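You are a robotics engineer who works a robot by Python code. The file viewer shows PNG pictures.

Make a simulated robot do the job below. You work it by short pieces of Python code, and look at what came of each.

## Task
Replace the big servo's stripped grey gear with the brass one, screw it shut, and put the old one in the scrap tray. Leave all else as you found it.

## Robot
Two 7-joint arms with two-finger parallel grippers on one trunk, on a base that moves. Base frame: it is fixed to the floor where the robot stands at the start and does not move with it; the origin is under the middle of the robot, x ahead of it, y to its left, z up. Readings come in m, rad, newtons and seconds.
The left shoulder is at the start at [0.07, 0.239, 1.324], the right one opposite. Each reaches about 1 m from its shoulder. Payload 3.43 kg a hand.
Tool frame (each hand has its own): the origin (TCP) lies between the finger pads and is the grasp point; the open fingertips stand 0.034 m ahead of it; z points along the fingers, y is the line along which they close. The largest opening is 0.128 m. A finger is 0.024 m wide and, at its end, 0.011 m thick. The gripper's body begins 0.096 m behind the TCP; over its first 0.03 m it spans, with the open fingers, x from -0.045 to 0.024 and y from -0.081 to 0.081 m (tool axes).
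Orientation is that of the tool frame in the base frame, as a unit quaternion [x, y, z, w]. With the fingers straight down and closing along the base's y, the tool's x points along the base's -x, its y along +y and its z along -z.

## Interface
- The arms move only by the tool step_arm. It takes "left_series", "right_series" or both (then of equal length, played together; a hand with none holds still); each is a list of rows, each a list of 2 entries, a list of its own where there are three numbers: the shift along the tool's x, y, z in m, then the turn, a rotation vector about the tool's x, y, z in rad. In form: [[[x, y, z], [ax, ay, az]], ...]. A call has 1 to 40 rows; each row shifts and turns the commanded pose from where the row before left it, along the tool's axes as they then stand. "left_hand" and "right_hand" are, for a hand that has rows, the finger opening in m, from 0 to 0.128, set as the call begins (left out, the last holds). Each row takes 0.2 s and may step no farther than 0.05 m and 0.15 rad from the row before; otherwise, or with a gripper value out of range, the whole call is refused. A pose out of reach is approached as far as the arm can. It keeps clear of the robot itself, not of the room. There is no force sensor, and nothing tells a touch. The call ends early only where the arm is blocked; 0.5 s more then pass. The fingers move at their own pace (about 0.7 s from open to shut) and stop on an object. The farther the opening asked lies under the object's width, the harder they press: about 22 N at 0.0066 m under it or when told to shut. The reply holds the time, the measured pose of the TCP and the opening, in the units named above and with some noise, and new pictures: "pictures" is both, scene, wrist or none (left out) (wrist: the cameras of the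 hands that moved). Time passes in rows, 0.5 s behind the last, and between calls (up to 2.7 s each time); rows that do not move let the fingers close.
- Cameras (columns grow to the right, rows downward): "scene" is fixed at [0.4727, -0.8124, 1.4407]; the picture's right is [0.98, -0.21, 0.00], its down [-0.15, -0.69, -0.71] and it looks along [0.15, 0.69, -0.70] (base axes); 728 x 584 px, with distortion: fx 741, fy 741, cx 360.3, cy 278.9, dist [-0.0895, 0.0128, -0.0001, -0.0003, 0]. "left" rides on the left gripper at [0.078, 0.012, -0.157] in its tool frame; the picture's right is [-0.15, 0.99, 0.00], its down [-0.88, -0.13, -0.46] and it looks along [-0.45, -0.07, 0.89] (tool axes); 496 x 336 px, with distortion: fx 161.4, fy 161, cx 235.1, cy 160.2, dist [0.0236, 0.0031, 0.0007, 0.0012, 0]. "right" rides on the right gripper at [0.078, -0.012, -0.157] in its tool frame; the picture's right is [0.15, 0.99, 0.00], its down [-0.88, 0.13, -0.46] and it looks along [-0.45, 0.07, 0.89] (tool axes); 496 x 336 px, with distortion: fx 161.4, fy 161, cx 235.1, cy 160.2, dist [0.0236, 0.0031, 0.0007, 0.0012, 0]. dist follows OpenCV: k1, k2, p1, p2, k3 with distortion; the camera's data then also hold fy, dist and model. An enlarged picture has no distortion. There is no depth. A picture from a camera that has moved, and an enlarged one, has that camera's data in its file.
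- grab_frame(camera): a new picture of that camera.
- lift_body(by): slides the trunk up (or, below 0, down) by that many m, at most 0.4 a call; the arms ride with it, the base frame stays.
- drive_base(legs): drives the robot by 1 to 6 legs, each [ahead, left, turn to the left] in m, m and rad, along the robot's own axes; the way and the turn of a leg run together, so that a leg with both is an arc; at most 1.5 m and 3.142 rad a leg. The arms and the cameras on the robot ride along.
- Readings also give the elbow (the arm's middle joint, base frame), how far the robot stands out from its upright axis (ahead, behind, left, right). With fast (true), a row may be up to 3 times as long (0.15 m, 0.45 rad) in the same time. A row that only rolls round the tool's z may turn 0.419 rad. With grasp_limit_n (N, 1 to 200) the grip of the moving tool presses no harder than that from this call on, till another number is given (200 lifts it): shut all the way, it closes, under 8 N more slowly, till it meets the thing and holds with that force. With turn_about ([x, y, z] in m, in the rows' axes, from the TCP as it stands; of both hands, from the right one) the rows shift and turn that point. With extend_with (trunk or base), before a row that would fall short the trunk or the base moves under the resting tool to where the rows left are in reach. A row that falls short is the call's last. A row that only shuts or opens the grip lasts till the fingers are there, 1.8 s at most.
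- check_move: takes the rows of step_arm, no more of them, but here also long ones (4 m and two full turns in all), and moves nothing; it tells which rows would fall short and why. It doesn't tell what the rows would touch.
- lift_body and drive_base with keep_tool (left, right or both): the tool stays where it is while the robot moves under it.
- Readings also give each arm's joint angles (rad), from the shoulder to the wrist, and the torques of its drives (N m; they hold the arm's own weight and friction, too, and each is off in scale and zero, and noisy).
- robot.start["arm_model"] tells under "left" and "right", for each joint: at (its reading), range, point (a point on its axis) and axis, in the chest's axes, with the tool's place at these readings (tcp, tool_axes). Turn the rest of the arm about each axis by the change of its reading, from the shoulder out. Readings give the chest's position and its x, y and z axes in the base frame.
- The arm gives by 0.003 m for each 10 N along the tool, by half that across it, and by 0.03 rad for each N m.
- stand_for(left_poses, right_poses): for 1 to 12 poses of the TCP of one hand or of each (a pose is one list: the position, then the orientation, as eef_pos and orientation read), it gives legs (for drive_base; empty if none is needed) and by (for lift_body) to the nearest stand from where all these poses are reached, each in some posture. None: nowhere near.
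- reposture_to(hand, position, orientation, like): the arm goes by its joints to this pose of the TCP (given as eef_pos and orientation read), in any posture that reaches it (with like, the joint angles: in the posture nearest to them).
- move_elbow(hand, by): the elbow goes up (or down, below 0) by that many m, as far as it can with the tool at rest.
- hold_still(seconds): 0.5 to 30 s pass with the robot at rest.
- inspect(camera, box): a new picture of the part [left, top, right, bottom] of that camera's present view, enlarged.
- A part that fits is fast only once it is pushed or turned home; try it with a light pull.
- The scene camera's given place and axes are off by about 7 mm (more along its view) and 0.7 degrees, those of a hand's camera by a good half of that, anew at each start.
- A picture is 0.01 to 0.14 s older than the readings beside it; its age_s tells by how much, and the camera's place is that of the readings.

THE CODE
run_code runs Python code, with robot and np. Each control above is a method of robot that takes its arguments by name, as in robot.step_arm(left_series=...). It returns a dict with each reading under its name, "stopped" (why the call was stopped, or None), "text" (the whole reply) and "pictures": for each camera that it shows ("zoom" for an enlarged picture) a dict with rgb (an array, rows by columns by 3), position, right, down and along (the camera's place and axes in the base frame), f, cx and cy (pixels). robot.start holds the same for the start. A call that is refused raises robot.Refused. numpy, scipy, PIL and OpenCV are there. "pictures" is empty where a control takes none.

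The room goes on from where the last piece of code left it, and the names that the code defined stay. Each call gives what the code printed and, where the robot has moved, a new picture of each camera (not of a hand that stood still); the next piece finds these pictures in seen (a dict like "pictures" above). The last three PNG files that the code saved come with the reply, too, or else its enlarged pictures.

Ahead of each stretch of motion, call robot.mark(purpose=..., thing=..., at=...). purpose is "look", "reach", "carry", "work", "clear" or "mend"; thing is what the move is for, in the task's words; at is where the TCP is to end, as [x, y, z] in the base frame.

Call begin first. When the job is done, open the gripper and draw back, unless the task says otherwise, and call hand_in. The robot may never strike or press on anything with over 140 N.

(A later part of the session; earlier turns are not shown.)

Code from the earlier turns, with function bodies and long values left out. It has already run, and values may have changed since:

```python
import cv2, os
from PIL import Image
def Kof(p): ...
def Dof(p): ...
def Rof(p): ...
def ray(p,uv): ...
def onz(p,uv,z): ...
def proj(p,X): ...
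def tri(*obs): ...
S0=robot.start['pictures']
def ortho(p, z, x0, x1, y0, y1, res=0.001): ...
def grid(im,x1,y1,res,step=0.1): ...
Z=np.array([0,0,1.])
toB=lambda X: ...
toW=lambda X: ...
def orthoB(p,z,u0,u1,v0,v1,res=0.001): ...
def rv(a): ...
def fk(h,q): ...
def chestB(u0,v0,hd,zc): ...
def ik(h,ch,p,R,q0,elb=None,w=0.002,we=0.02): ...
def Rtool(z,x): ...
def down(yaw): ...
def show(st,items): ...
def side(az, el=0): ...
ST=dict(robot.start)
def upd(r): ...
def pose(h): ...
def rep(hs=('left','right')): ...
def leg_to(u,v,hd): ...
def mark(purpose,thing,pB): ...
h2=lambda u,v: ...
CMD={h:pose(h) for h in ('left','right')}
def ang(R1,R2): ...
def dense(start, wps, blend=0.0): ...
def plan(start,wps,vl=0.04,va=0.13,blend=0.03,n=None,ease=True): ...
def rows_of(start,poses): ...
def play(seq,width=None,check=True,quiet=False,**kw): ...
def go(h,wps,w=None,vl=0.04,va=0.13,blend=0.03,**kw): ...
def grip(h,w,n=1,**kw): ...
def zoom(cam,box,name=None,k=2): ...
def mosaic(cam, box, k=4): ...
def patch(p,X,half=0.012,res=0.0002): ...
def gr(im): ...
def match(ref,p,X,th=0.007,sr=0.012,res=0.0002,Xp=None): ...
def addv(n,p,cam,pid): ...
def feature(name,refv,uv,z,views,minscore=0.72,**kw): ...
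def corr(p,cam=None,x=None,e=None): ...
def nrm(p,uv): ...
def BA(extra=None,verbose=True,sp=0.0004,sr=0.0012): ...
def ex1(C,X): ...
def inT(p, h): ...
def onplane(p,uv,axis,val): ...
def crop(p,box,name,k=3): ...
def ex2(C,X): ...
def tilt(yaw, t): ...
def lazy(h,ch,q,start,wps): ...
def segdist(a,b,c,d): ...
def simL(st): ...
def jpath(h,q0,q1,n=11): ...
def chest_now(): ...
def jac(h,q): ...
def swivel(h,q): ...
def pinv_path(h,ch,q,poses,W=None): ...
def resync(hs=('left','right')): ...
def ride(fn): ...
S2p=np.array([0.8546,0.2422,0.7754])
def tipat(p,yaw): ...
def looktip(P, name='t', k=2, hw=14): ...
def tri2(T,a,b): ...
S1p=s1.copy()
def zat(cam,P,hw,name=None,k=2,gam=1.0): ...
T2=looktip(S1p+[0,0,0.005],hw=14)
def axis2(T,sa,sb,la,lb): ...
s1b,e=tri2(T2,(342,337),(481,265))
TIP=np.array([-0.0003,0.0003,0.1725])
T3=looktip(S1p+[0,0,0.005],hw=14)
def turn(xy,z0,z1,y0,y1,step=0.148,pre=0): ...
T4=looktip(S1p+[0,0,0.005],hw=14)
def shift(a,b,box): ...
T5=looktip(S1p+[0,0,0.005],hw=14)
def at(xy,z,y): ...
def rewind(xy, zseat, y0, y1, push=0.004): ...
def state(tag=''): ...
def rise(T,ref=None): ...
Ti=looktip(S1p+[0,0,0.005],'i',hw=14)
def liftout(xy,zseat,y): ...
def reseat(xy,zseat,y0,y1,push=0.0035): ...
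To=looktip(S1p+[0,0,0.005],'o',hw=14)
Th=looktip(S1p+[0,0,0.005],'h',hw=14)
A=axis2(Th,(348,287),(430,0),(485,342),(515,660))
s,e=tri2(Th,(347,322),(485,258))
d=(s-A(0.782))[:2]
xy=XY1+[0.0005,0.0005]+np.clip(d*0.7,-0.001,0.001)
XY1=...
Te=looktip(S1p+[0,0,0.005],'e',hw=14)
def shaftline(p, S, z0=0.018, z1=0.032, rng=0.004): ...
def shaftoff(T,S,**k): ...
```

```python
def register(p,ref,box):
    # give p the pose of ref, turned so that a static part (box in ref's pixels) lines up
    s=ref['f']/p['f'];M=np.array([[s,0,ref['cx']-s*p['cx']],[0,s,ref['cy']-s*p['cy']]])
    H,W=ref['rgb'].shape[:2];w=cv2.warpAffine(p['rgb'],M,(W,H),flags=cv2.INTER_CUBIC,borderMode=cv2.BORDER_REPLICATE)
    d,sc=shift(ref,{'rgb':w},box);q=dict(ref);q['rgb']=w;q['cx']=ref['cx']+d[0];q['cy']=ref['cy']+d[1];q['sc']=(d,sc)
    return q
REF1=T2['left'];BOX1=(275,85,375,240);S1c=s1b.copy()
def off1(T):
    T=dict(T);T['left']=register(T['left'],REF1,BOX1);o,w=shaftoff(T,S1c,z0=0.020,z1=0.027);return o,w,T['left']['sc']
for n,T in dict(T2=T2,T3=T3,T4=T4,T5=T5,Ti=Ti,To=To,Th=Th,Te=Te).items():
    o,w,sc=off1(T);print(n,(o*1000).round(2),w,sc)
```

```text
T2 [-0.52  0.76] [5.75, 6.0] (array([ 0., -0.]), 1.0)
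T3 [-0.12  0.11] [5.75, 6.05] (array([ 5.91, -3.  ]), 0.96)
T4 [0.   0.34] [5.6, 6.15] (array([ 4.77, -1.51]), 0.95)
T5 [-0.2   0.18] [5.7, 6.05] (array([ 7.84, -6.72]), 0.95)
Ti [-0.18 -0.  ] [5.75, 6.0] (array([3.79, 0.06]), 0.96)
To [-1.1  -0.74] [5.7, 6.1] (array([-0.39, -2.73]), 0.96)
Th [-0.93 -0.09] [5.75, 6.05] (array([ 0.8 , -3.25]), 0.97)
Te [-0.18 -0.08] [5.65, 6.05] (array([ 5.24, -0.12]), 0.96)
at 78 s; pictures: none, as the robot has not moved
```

```python
def quiet_look(P,hw=14):
    out={}
    for cam in('scene','left'):
        p0=S0['scene'] if cam=='scene' else S5L
        c=proj(corr(p0,cam),toW(P));w,h=(hw*1.6,hw*1.6*0.8) if cam=='scene' else (hw,hw*0.68)
        out[cam]=zoom(cam,[c[0]-w,c[1]-h,c[0]+w,c[1]+h],None,k=1 if cam=='scene' else 2)
    return out
S5L=robot.grab_frame(camera='left')['pictures']['left']
def save(T,n):
    for c in T: Image.fromarray(T[c]['rgb']).save(n+c+'.png')
def back(xy,zseat,y0,y1):
    up=at(xy,zseat+0.0095,y0);ps=[at(xy,zseat+0.003,y0),up]
    n=int(np.ceil(abs(np.radians(y1-y0))/0.41))
    ps+=[(up[0],down(y0+(y1-y0)*i/n)) for i in range(1,n+1)]+[at(xy,zseat+0.007,y1)]
    play({'right':ps},quiet=True)
def seat(xy,zseat,y,offf,P,zero=np.array([-0.00015,0.0001]),push=0.0035):
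    T=quiet_look(P);o,w,sc=offf(T);o=o-zero;print('  hover off mm',(o*1000).round(2),w,sc[1],'z',pose('right')[0][2].round(4))
    if np.abs(o).max()>0.0035: save(T,'h');raise RuntimeError('large offset')
    x2=xy-o*0.9
    ps=[at(x2,zseat+0.005,y)]*(1 if np.abs(o).max()<0.001 else 2)+[at(x2,zseat+0.002,y),at(x2,zseat-0.001,y),at((x2+xy)/2,zseat-push,y)]
    play({'right':ps},quiet=True);state('  in')
    T=quiet_look(P);o,w,sc=offf(T);print('  seated off mm',((o-zero)*1000).round(2))
    ok=pose('right')[0][2]<zseat+0.0014 and np.abs(o-zero).max()<0.0009
    if not ok: save(T,'h')
    return ok
P1=S1p+[0,0,0.005];zs=0.9499
back(XY1,zs,250,-23)
if seat(XY1,zs,-23,off1,P1):
    play({'right':turn(XY1,zs-0.0035,zs-0.0029,-23,250)},quiet=True);state('end')
    Te=quiet_look(P1);rise(Te);save(Te,'e')
```

```text
hover off mm [-0.48 -1.53] [5.85, 6.0] 0.97 z 0.9546
  in t 82.9 tip [0.8539 0.1306 0.7767] z 0.9492 give 2.8 yawerr -0.001 q7 1.847 tau [19.47, -1.3, 5.12, 0.13, -0.29, 0.43, -0.01]
  seated off mm [0.13 0.01]
end t 90.0 tip [0.8529 0.1305 0.7773] z 0.9498 give 2.8 yawerr -0.009 q7 -2.855 tau [18.02, 0.41, 3.91, -1.16, -0.08, 0.23, -0.05]
head up mm 3.11 (array([  8.05, -24.37]), 0.9) tab 0.28 (array([ 1.1 , -2.07]), 0.91)
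at 90 s; pictures: scene, escene.png, eleft.png
```

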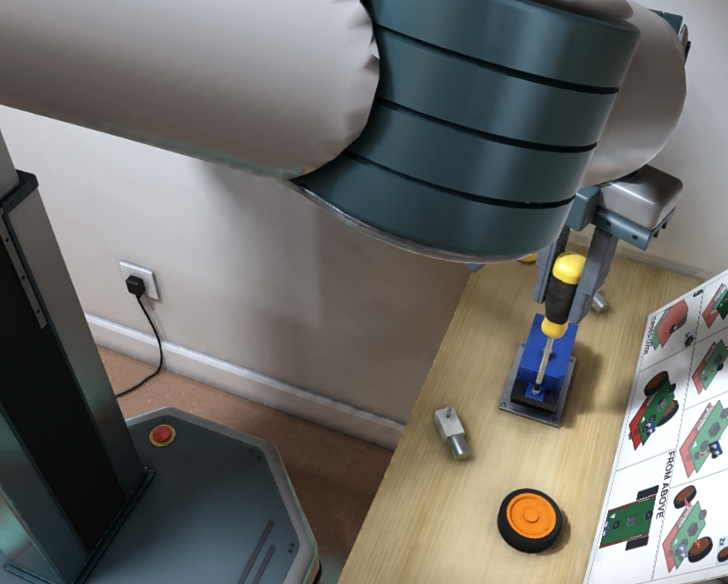

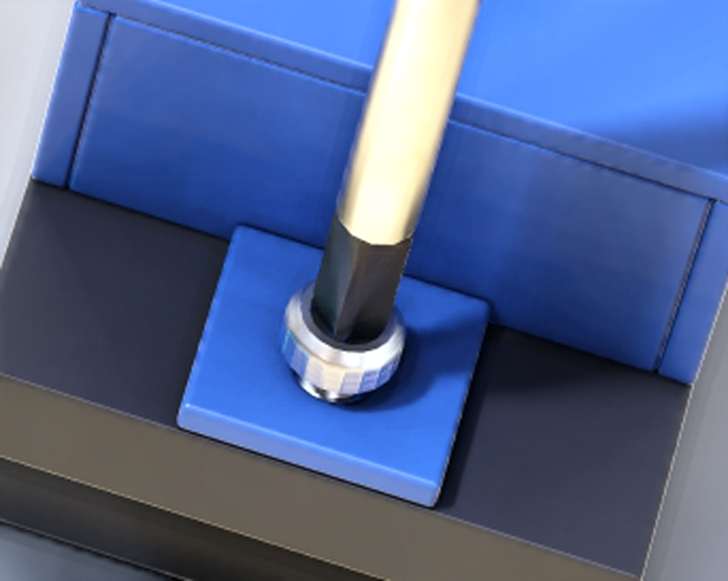

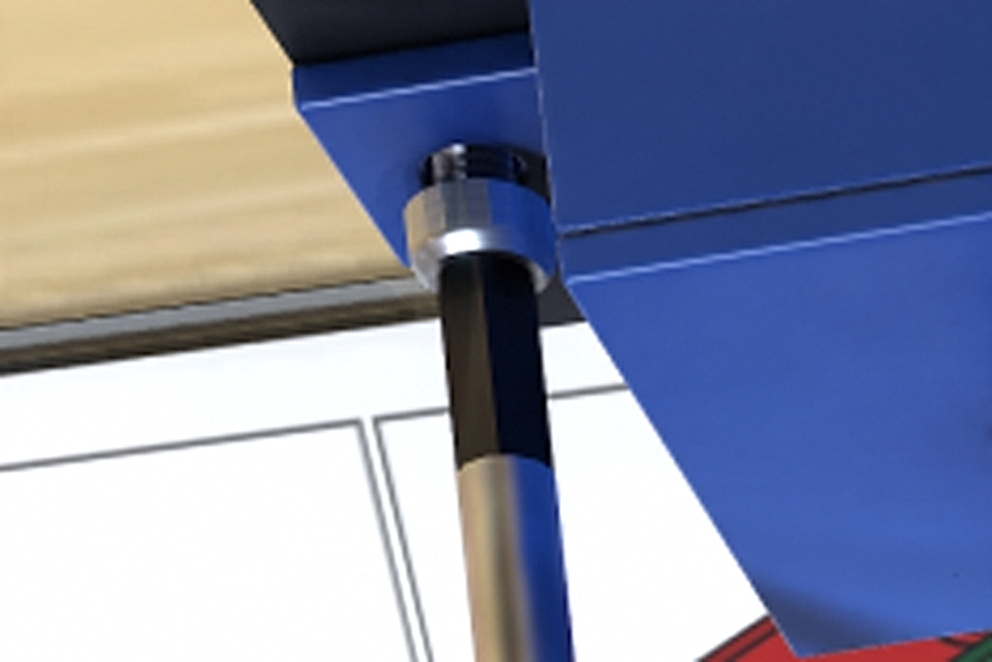

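```python
def lift(xy,zseat,y): play({'right':[at(xy,zseat+0.003,y),at(xy,zseat+0.0095,y)]},quiet=True)
def back2(xy,zseat,y0,y1):
    p=CMD['right'][0];n=int(np.ceil(abs(np.radians(y1-y0))/0.41))
    play({'right':[(p,down(y0+(y1-y0)*i/n)) for i in range(1,n+1)]+[at(xy,zseat+0.007,y1)]},quiet=True)
zs=0.9501
lift(XY1,zs,250);state('out')
To=quiet_look(P1);rise(To);save(To,'o')
```

```text
out t 91.0 tip [0.8515 0.1289 0.7833] z 0.9558 give -3.8 yawerr -0.007 q7 -2.85 tau [26.42, -1.44, 9.47, -1.28, -0.02, 0.02, -0.05]
head up mm 3.19 (array([  8.32, -24.94]), 0.84) tab 0.28 (array([ 1.12, -2.08]), 0.91)
at 91 s; pictures: scene, right, oscene.png, oleft.png
```

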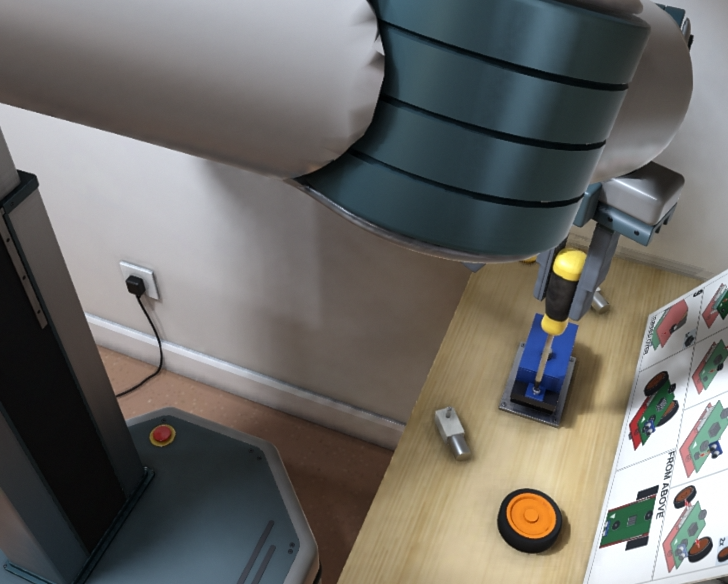

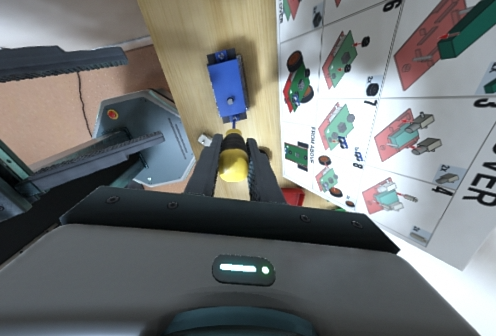

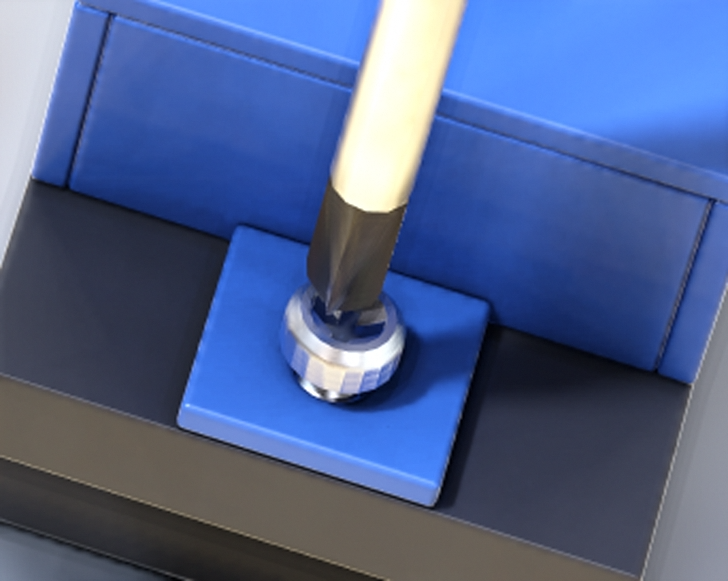

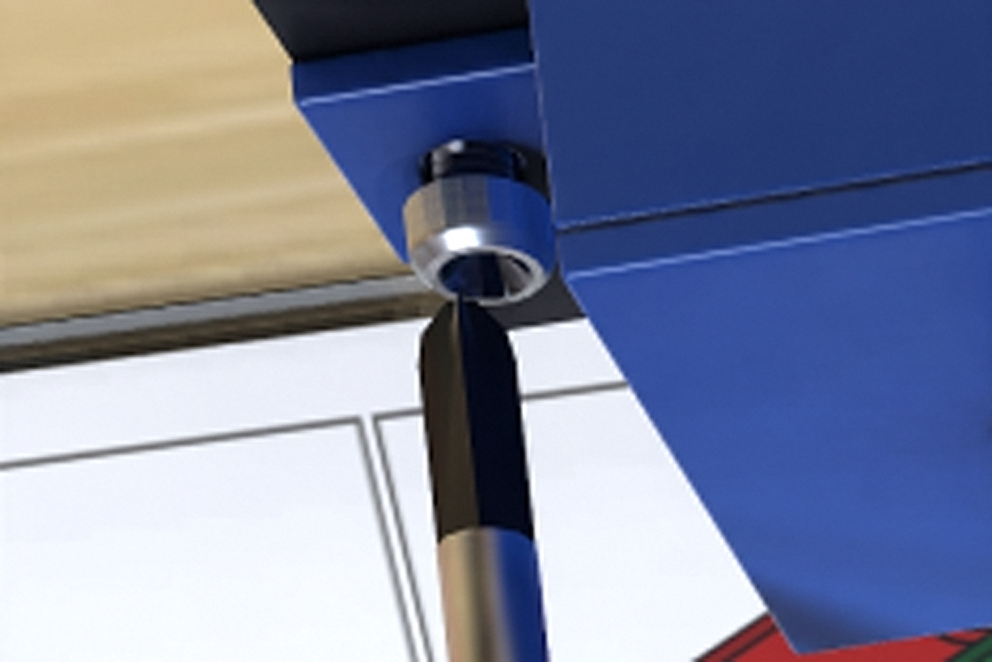

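```python
back2(XY1,zs,250,-23)
if seat(XY1,zs,-23,off1,P1):
    play({'right':turn(XY1,zs-0.0032,zs-0.0026,-23,250)},quiet=True);state('end')
    Te=quiet_look(P1);rise(Te);save(Te,'e')
    zs=0.9507;lift(XY1,zs,250);state('out')
    To=quiet_look(P1);rise(To);save(To,'o')
```

```text
hover off mm [-0.69 -2.2 ] [5.85, 6.0] 0.96 z 0.9537
  in t 95.5 tip [0.8533 0.1306 0.7781] z 0.9506 give 4.0 yawerr -0.003 q7 1.852 tau [18.12, -0.95, 3.81, -1.16, -0.43, 0.12, 0.0]
  seated off mm [ 0.18 -0.  ]
end t 102.6 tip [0.8523 0.1306 0.7783] z 0.9508 give 3.3 yawerr -0.009 q7 -2.859 tau [18.91, -0.25, 3.31, -1.03, -0.17, -0.06, 0.02]
head up mm 3.11 (array([  2.78, -25.89]), 0.9) tab 0.28 (array([ 1.11, -2.07]), 0.91)
out t 103.7 tip [0.8509 0.1269 0.7844] z 0.9569 give -3.3 yawerr -0.007 q7 -2.852 tau [25.72, -1.44, 9.67, -1.17, -0.06, 0.05, -0.05]
head up mm 3.15 (array([  6.78, -25.08]), 0.81) tab 0.28 (array([ 1.11, -2.07]), 0.91)
at 104 s; pictures: scene, eleft.png, oscene.png, oleft.png
```

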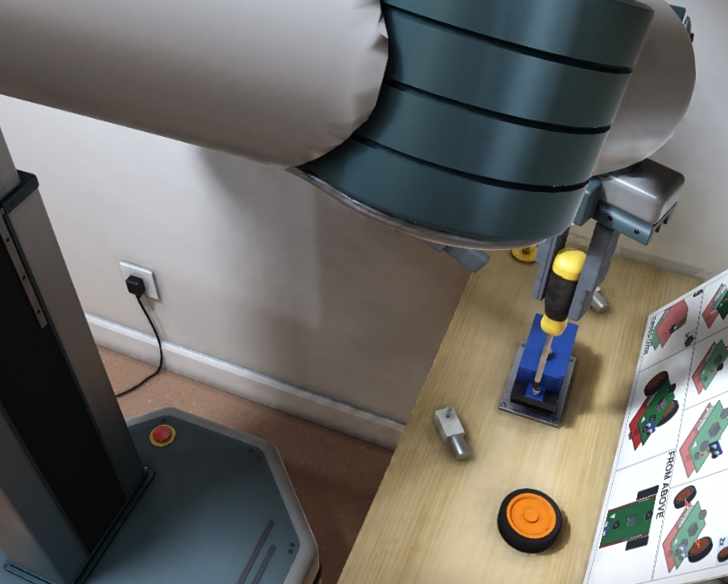

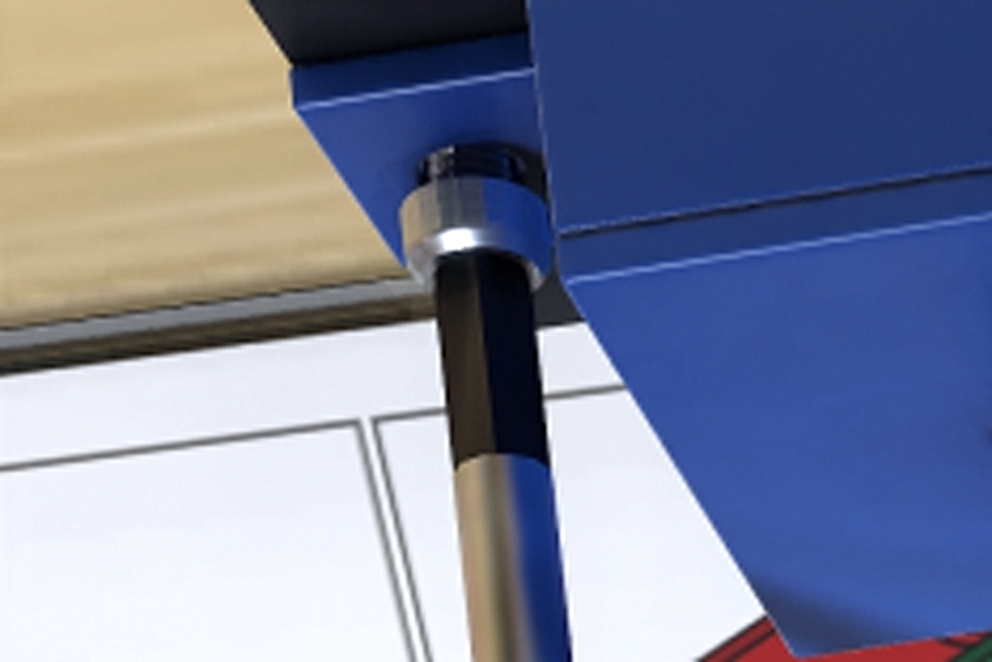

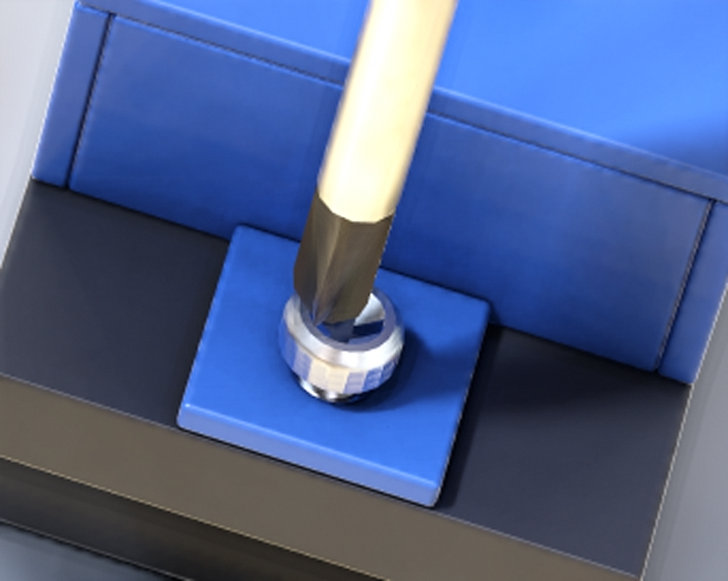

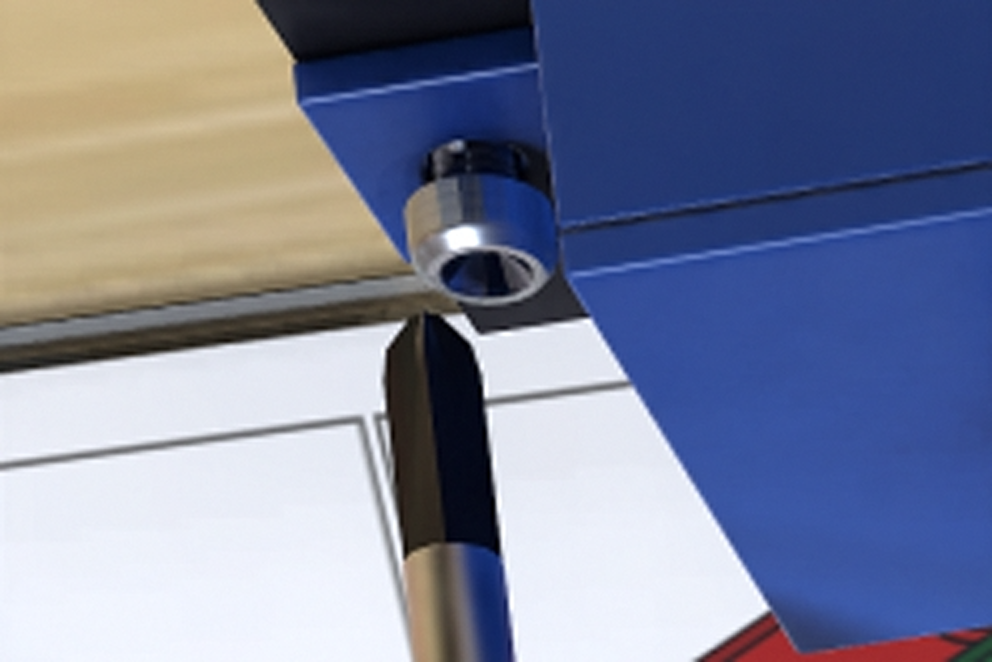

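```python
z2r=zat('right',S2p,14,'za');z2l=zat('left',S2p+[0,0,0.003],14,'zb')
o=orthoB(corr(z2r),0.777,S2p[0]-0.012,S2p[0]+0.012,S2p[1]-0.012,S2p[1]+0.012,0.00004);Image.fromarray(o).save('o.png')
```

```text
at 104 s; pictures: za.png, zb.png, o.png
```

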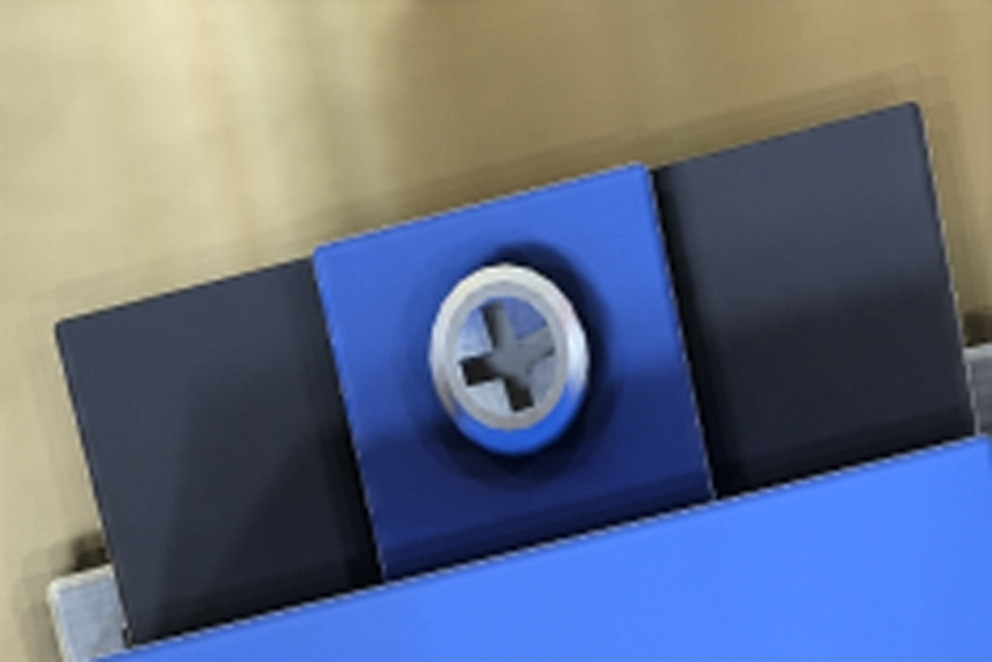

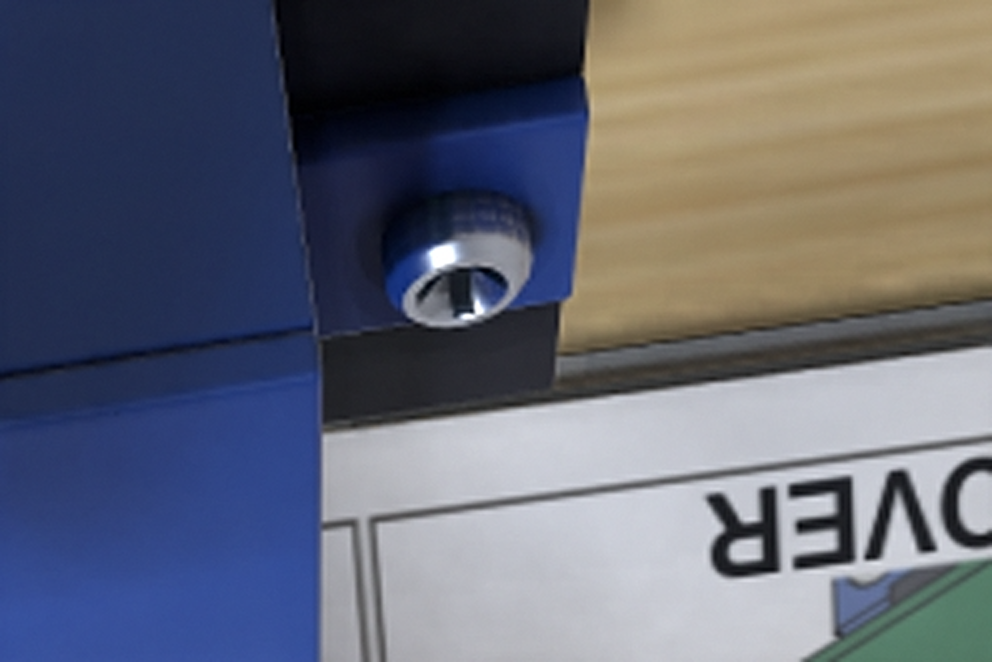

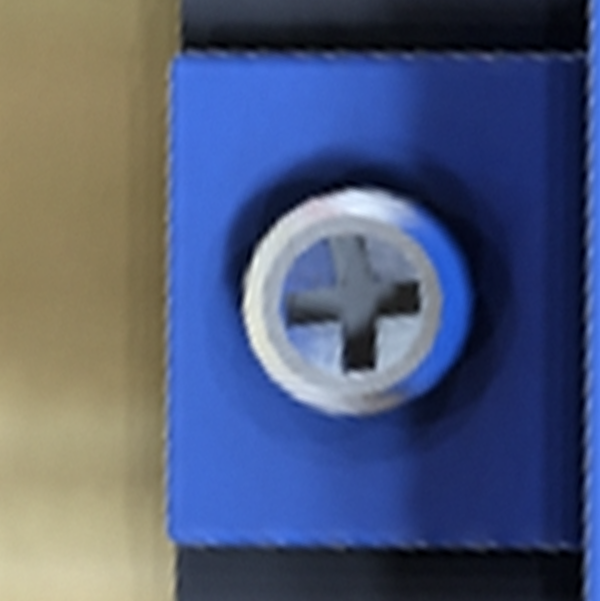

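```python
REF2=zoom('left',[0,0,10,10]);
P2=S2p+[0,0,0.0065]
Tq=quiet_look(P2);REF2=Tq['left'];Image.fromarray(REF2['rgb']).save('ref2.png')
XY2=XY1+[0.0009,0.1108]
def rollpath(start,wps,y0,y1,n,blend=0.015):
    R=down(y0);ps=plan((start[0],R),[(np.array(w,float),R) for w in wps],blend=blend,n=n)
    w=np.ones(n);w[0]=w[-1]=0.5;f=np.cumsum(w)/w.sum()
    return [(p,down(y0+(y1-y0)*a)) for (p,_),a in zip(ps,f)]
ps=rollpath(CMD['right'],[[*XY1,1.003],[*XY2,1.003],at(XY2,0.962,-88)[0]],250,-88,17)
ch=chest_now();o=pinv_path('right',ch,ST['right_joint angles'],ps+turn(XY2,0.945,0.945,-88,250))
print(np.array(o)[[4,8,12,16,30,-1]].round(2));print([ (round(float(p[1]),3),round(float(p[2]-0.1725),3)) for p,R in ps])
print(robot.check_move(right_series=rows_of(CMD['right'],ps))['text'])
```

```text
[[ 1.44 -0.13 -1.86  1.33  1.51 -1.27 -1.21]
 [ 1.4  -0.24 -1.82  1.18  1.5  -1.31  0.22]
 [ 1.36 -0.36 -1.79  0.99  1.48 -1.34  1.63]
 [ 1.28 -0.39 -1.79  0.89  1.42 -1.32  2.87]
 [ 1.28 -0.41 -1.86  0.85  1.47 -1.27  0.79]
 [ 1.3  -0.42 -1.91  0.85  1.53 -1.24 -3.04]]
[(0.132, 0.793), (0.131, 0.805), (0.131, 0.816), (0.135, 0.827), (0.146, 0.83), (0.157, 0.83), (0.169, 0.83), (0.18, 0.83), (0.191, 0.83), (0.203, 0.83), (0.214, 0.83), (0.226, 0.83), (0.237, 0.828), (0.242, 0.818), (0.242, 0.807), (0.242, 0.795), (0.242, 0.789)]
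every row is in reach
at 104 s; pictures: scene, ref2.png
```

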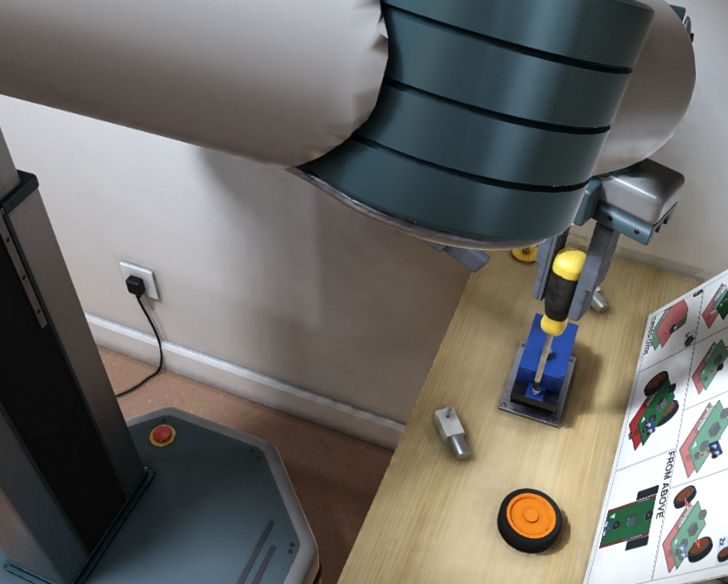

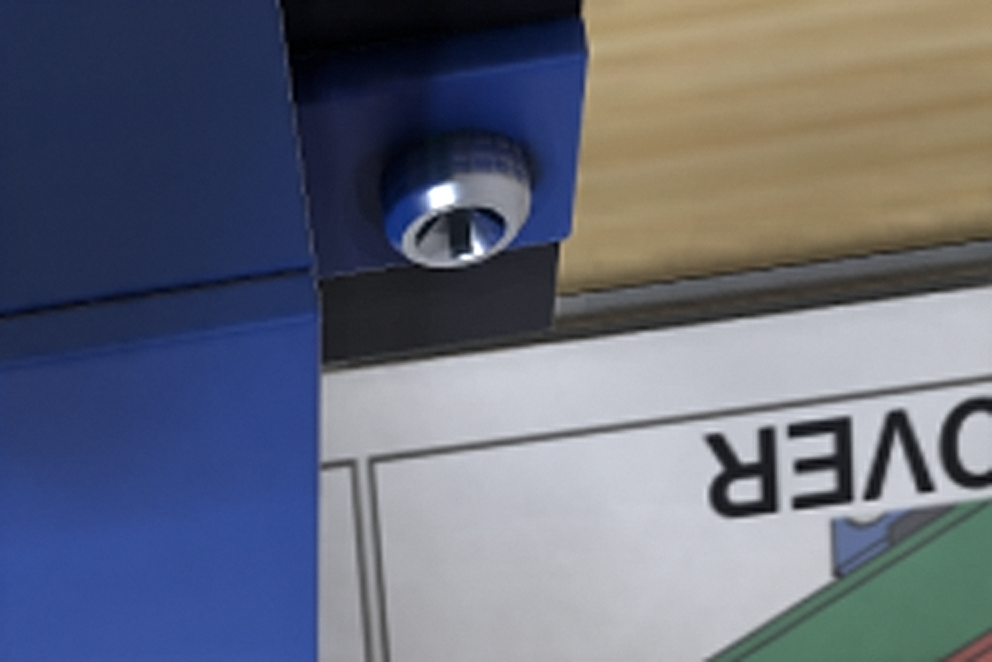

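```python
mark('reach','second cover screw',ps[-1][0])
play({'right':ps},fast=True)
o_,d_=ray(corr(REF2),(460,236));o_,d_=toB(o_),toB(d_);S2c=o_+d_*(0.8548-o_[0])/d_[0];print(S2c)
BOX2=(250,230,400,480)
def off2(T):
    T=dict(T);T['left']=register(T['left'],REF2,BOX2);o,w=shaftoff(T,S2c,z0=0.020,z1=0.027);return o,w,T['left']['sc']
P2s=S2p+[0,0,0.014]
def quiet_look(P,hw=14):
    out={}
    for cam in('scene','left'):
        p0=S0['scene'] if cam=='scene' else S5L
        c=proj(corr(p0,cam),toW(P+([0,0,0.01] if cam=='scene' and P[1]>0.2 else 0)));w,h=(hw*1.6,hw*1.6*0.8) if cam=='scene' else (hw,hw*0.68)
        out[cam]=zoom(cam,[c[0]-w,c[1]-h,c[0]+w,c[1]+h],None,k=1 if cam=='scene' else 2)
    return out
Th=quiet_look(P2);save(Th,'h');print(off2(Th));state()
zr2=zat('right',S2c,20,'zr')
print(robot.check_move(right_series=rows_of(CMD['right'],turn(XY2,0.945,0.945,-88,245)))['text'])
```

```text
right rows 17 err mm [-1.1 -3.3 -4.3] rot [-0.0009  0.0027 -0.0082]
t 108.5 stopped None
right p [0.8533 0.239  0.9577] z [-0.003 -0.001 -1.   ] x [-0.027  1.    -0.001] w 0.0291 elb [ 0.747 -0.072  1.287] 
   q [1.292, -0.389, -1.819, 0.911, 1.447, -1.304, 2.896] tau [24.23, -3.71, 7.78, 0.04, -0.2, 0.11, 0.02]
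[0.8548 0.2409 0.7762]
(array([-0.0015, -0.0017]), [6.15, 6.1], (array([-3.67,  8.04]), 0.94))
 t 108.5 tip [0.8531 0.2386 0.7852] z 0.9577 give -4.3 yawerr -0.008 q7 2.896 tau [24.23, -3.71, 7.78, 0.04, -0.2, 0.11, 0.02]
every row is in reach
at 109 s; pictures: scene, right, hscene.png, hleft.png, zr.png
```

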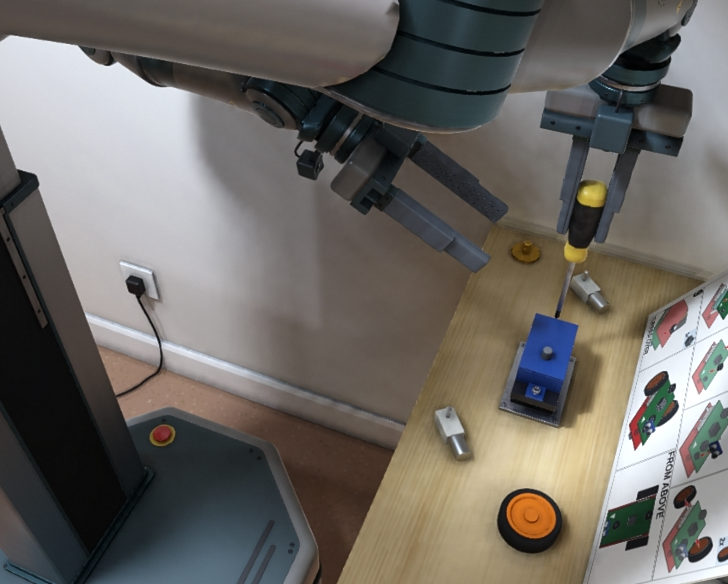

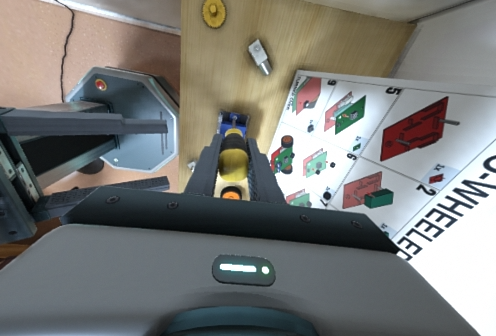

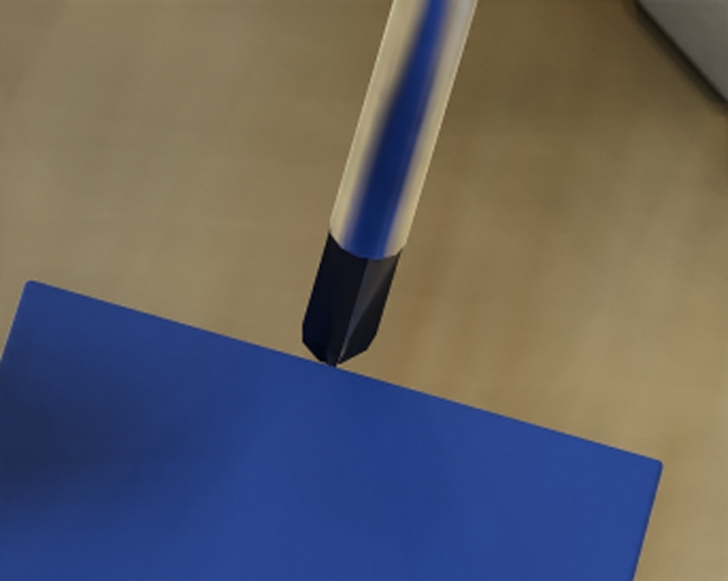

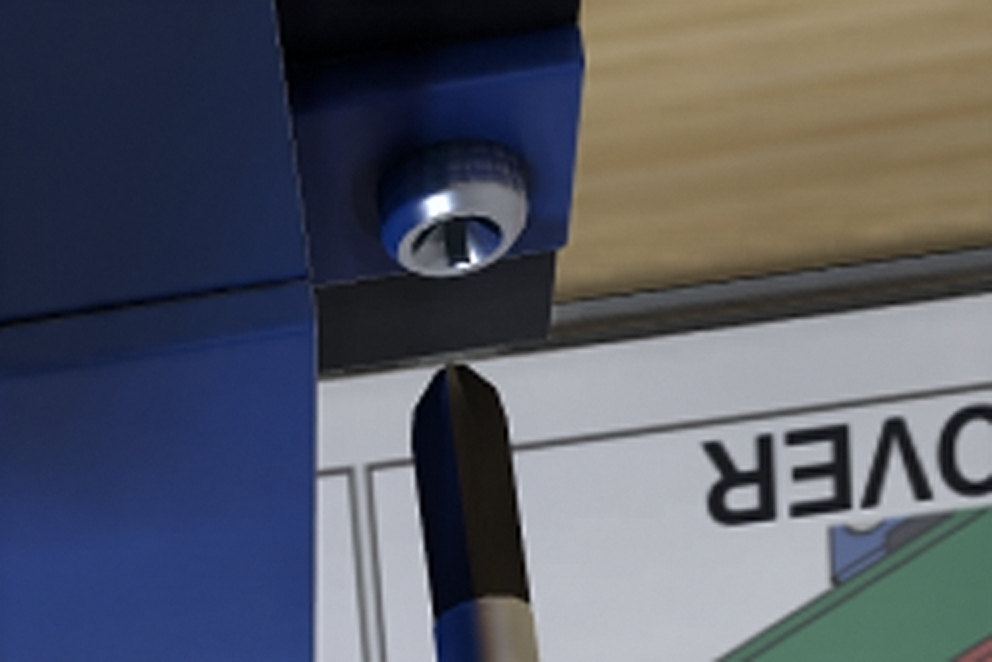

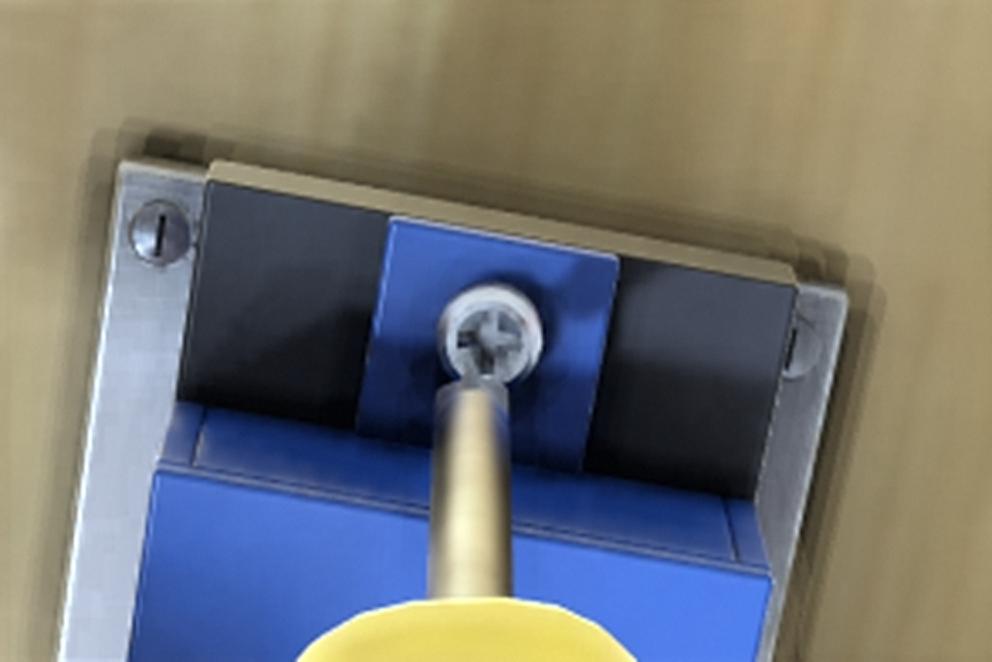

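```python
p,R=pose('right');CMD['right']=(p,CMD['right'][1])
XY2=p[:2]+(R@TIP)[:2]+[0.0015,0.0018];print(XY2)
zs=0.9467
mark('work','second cover screw',[*XY2,zs])
play({'right':[at(XY2,0.956,-88),at(XY2,0.953,-88),at(XY2,0.9495,-88),at(XY2,0.946,-88),at(XY2,zs-0.0035,-88)]},quiet=True);state('in')
Ti=quiet_look(P2);save(Ti,'i');print(off2(Ti))
zr2=zat('right',S2c,20,'zr')
```

```text
[0.8546 0.2404]
in t 109.7 tip [0.8543 0.2405 0.7757] z 0.9482 give 5.0 yawerr -0.005 q7 2.873 tau [20.98, -3.31, 5.07, -0.39, -0.25, 0.09, -0.02]
(array([-0.0003, -0.0003]), [6.15, 6.15], (array([-3.58,  6.66]), 0.91))
at 110 s; pictures: scene, right, iscene.png, ileft.png, zr.png
```

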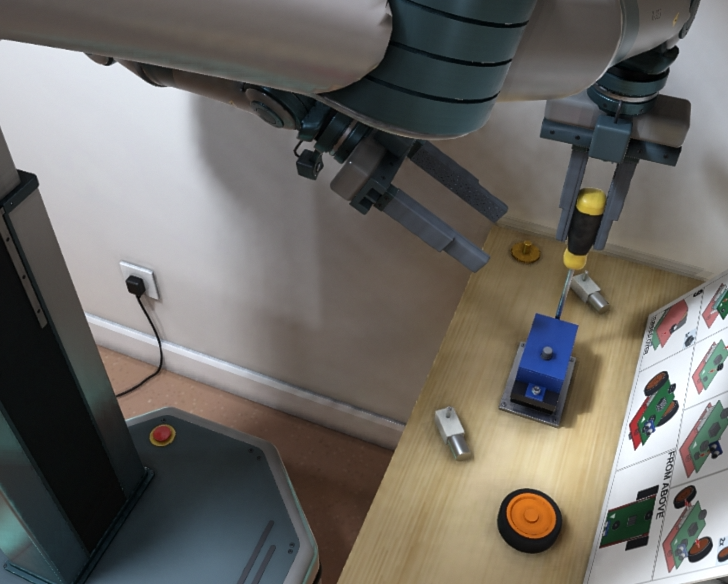

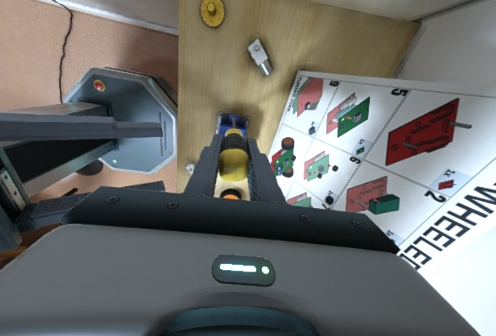

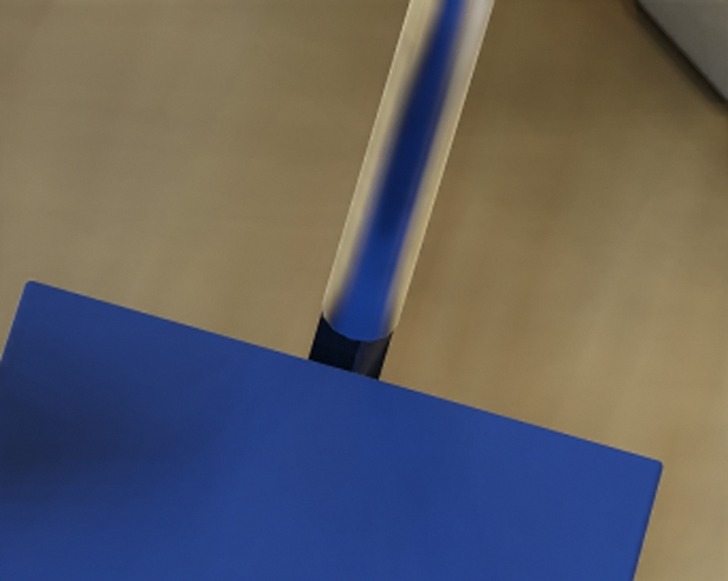

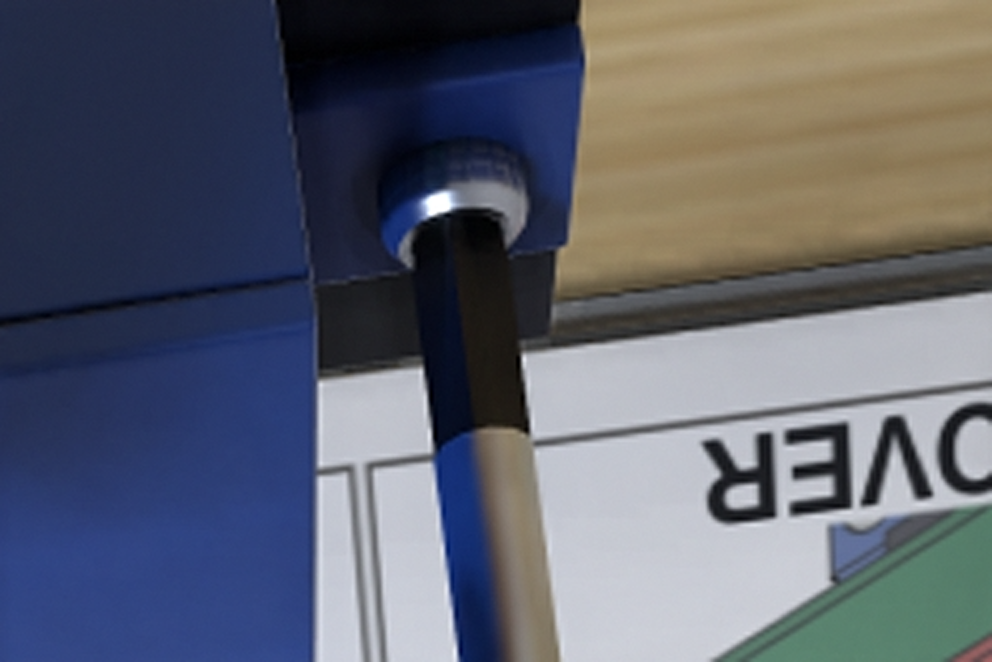

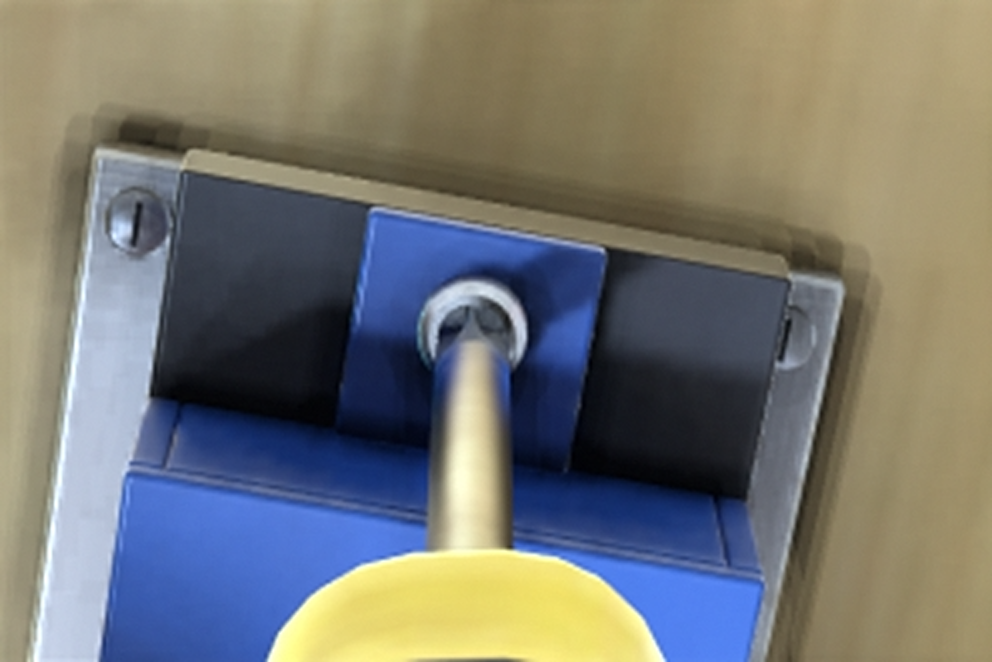

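```python
ZERO2=np.array([-0.0003,-0.0003])
R2ref=register(Ti['left'],REF2,BOX2)
q_=corr(REF2);PXZ2=proj(q_,toW(S2c+[0,0,0.001]))-proj(q_,toW(S2c));print(PXZ2)
BG2=(690,380,900,540)
def rise2(T):
    p=register(T['left'],R2ref,BG2);bg=p['sc'][0]
    h=shift(R2ref,p,(385,180,530,225));t=shift(R2ref,p,(520,80,600,260))
    print('head up mm',round(float((h[0]-bg)@PXZ2/(PXZ2@PXZ2)),2),(h[0]-bg).round(1),h[1],'tab',(t[0]-bg).round(1),t[1],p['sc'])
zs=0.9472
play({'right':turn(XY2,0.9430,0.9438,-88,243,pre=1)},quiet=True);state('end');rep(('right',))
Te=quiet_look(P2);save(Te,'e');print(off2(Te));rise2(Te)
```

```text
[ 2.1173 15.5589]
Traceback (most recent call last):
  File "code64", line 11, in <module>
    play({'right':turn(XY2,0.9430,0.9438,-88,243,pre=1)},quiet=True);state('end');rep(('right',))
    ~~~~^^^^^^^^^^^^^^^^^^^^^^^^^^^^^^^^^^^^^^^^^^^^^^^^^^^^^^^^^^^^
  File "code15", line 46, in play
    c=robot.check_move(**a)
Refused: the rows must be a list of 1 to 40 entries
at 110 s; pictures: none, as the robot has not moved
```

```python
play({'right':turn(XY2,0.9428,0.9436,-88,243)},quiet=True);state('end');rep(('right',))
Te=quiet_look(P2);save(Te,'e');print(off2(Te));rise2(Te)
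```

```text
end t 118.5 tip [0.8541 0.2406 0.7758] z 0.9483 give 4.7 yawerr -0.008 q7 -2.915 tau [18.5, -3.11, 4.06, -1.21, -0.32, 0.19, -0.04]
t 118.5 stopped None
right p [0.855  0.2401 0.9483] z [-0.006  0.005 -1.   ] x [0.461 0.887 0.002] w 0.0291 elb [ 0.745 -0.068  1.284] 
   q [1.262, -0.405, -1.82, 0.855, 1.438, -1.29, -2.915] tau [18.5, -3.11, 4.06, -1.21, -0.32, 0.19, -0.04]
(array([-0.0003, -0.0003]), [6.15, 6.15], (array([-0.14,  6.68]), 0.89))
head up mm 0.7 [ 2.4 10.8] 0.92 tab [1.4 1.5] 0.88 (array([-0.9 ,  6.46]), 0.99)
at 119 s; pictures: scene, right, escene.png, eleft.png
```

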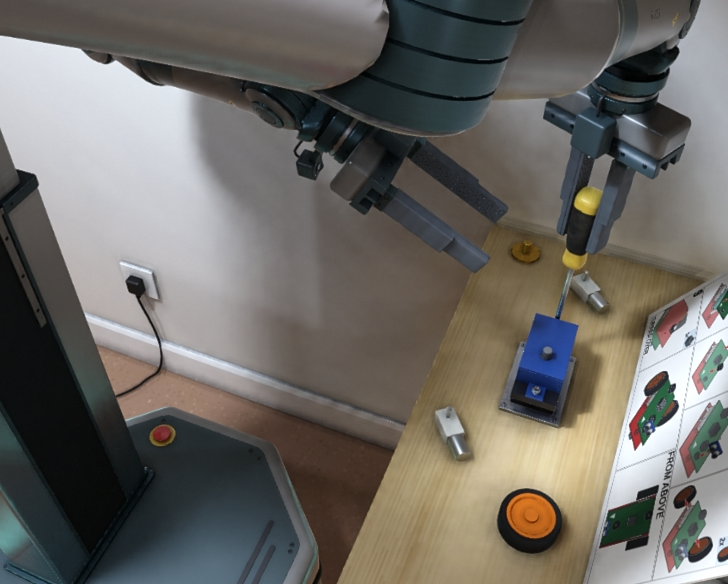

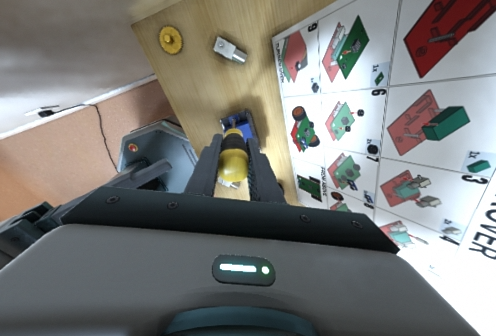

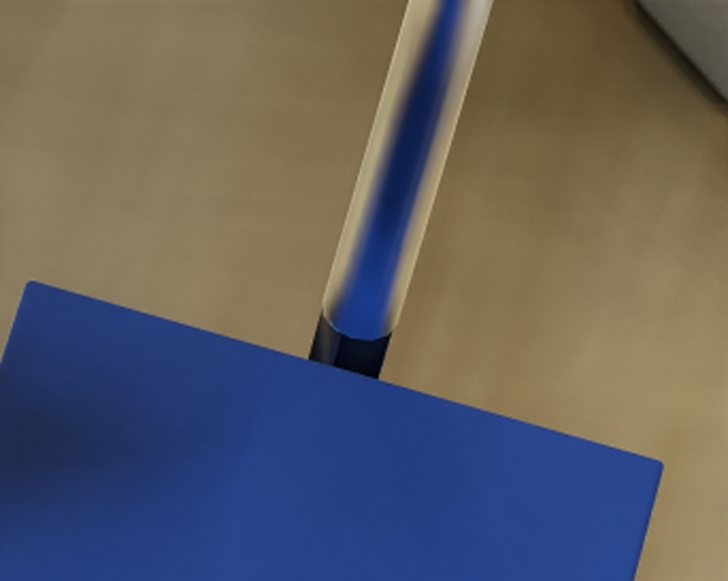

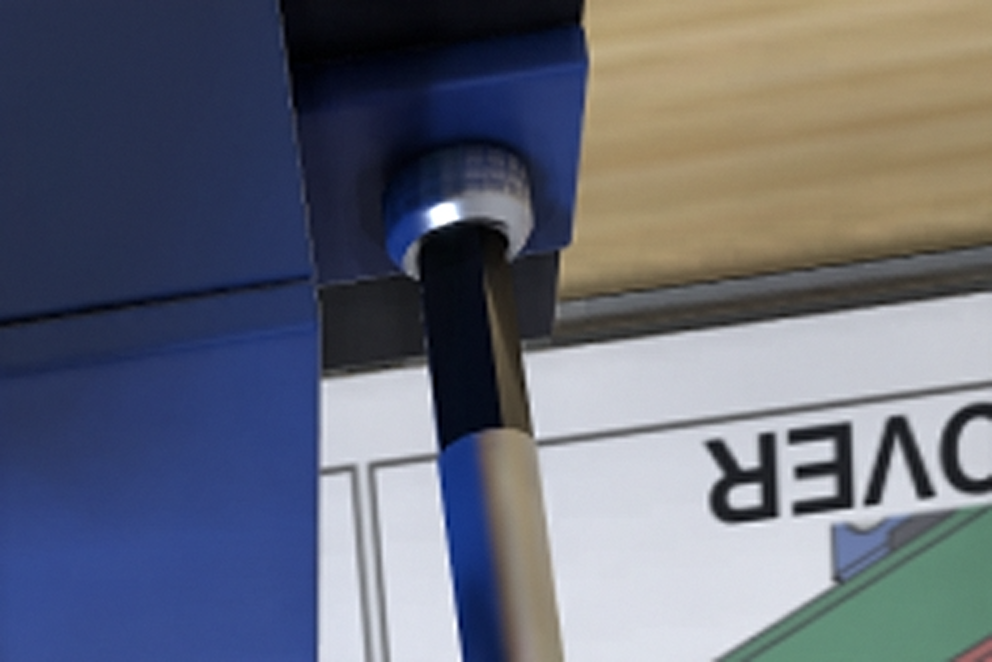

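```python
zs=0.9483
for k in range(2):
    back(XY2,zs,243,-30)
    if not seat(XY2,zs,-30,off2,P2,zero=ZERO2,push=0.004): print('not seated');break
    play({'right':turn(XY2,zs-0.004,zs-0.0034,-30,243)},quiet=True);state('end')
    Te=quiet_look(P2);save(Te,'e');rise2(Te);zs+=0.0006
```

```text
hover off mm [ 0.97 -1.07] [6.15, 6.05] 0.85 z 0.9541
  in t 123.2 tip [0.8538 0.2399 0.7754] z 0.9479 give 3.6 yawerr -0.007 q7 1.836 tau [19.21, -4.75, 5.01, 0.18, -0.19, 0.31, -0.03]
  seated off mm [-0.08  0.11]
end t 130.4 tip [0.8553 0.2402 0.7769] z 0.9494 give 4.5 yawerr -0.012 q7 -2.894 tau [19.43, -3.7, 4.12, -0.26, -0.11, 0.2, -0.06]
head up mm 1.29 [ 3.3 20. ] 0.93 tab [0.1 1.1] 0.84 (array([-3.14,  5.43]), 0.99)
  hover off mm [ 0.16 -1.32] [6.15, 6.1] 0.88 z 0.9552
  in t 135.2 tip [0.854  0.2408 0.7763] z 0.9488 give 3.9 yawerr -0.004 q7 1.84 tau [20.17, -4.89, 5.19, 0.23, -0.18, 0.14, -0.01]
  seated off mm [ 0.22 -0.01]
end t 142.4 tip [0.8526 0.2402 0.7763] z 0.9488 give 3.3 yawerr -0.014 q7 -2.889 tau [18.23, -2.78, 3.46, -1.15, -0.36, -0.11, -0.08]
head up mm 1.92 [ 4.6 29.9] 0.95 tab [0.5 1.4] 0.82 (array([-3.3 ,  6.86]), 1.0)
at 142 s; pictures: scene, escene.png, eleft.png
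```

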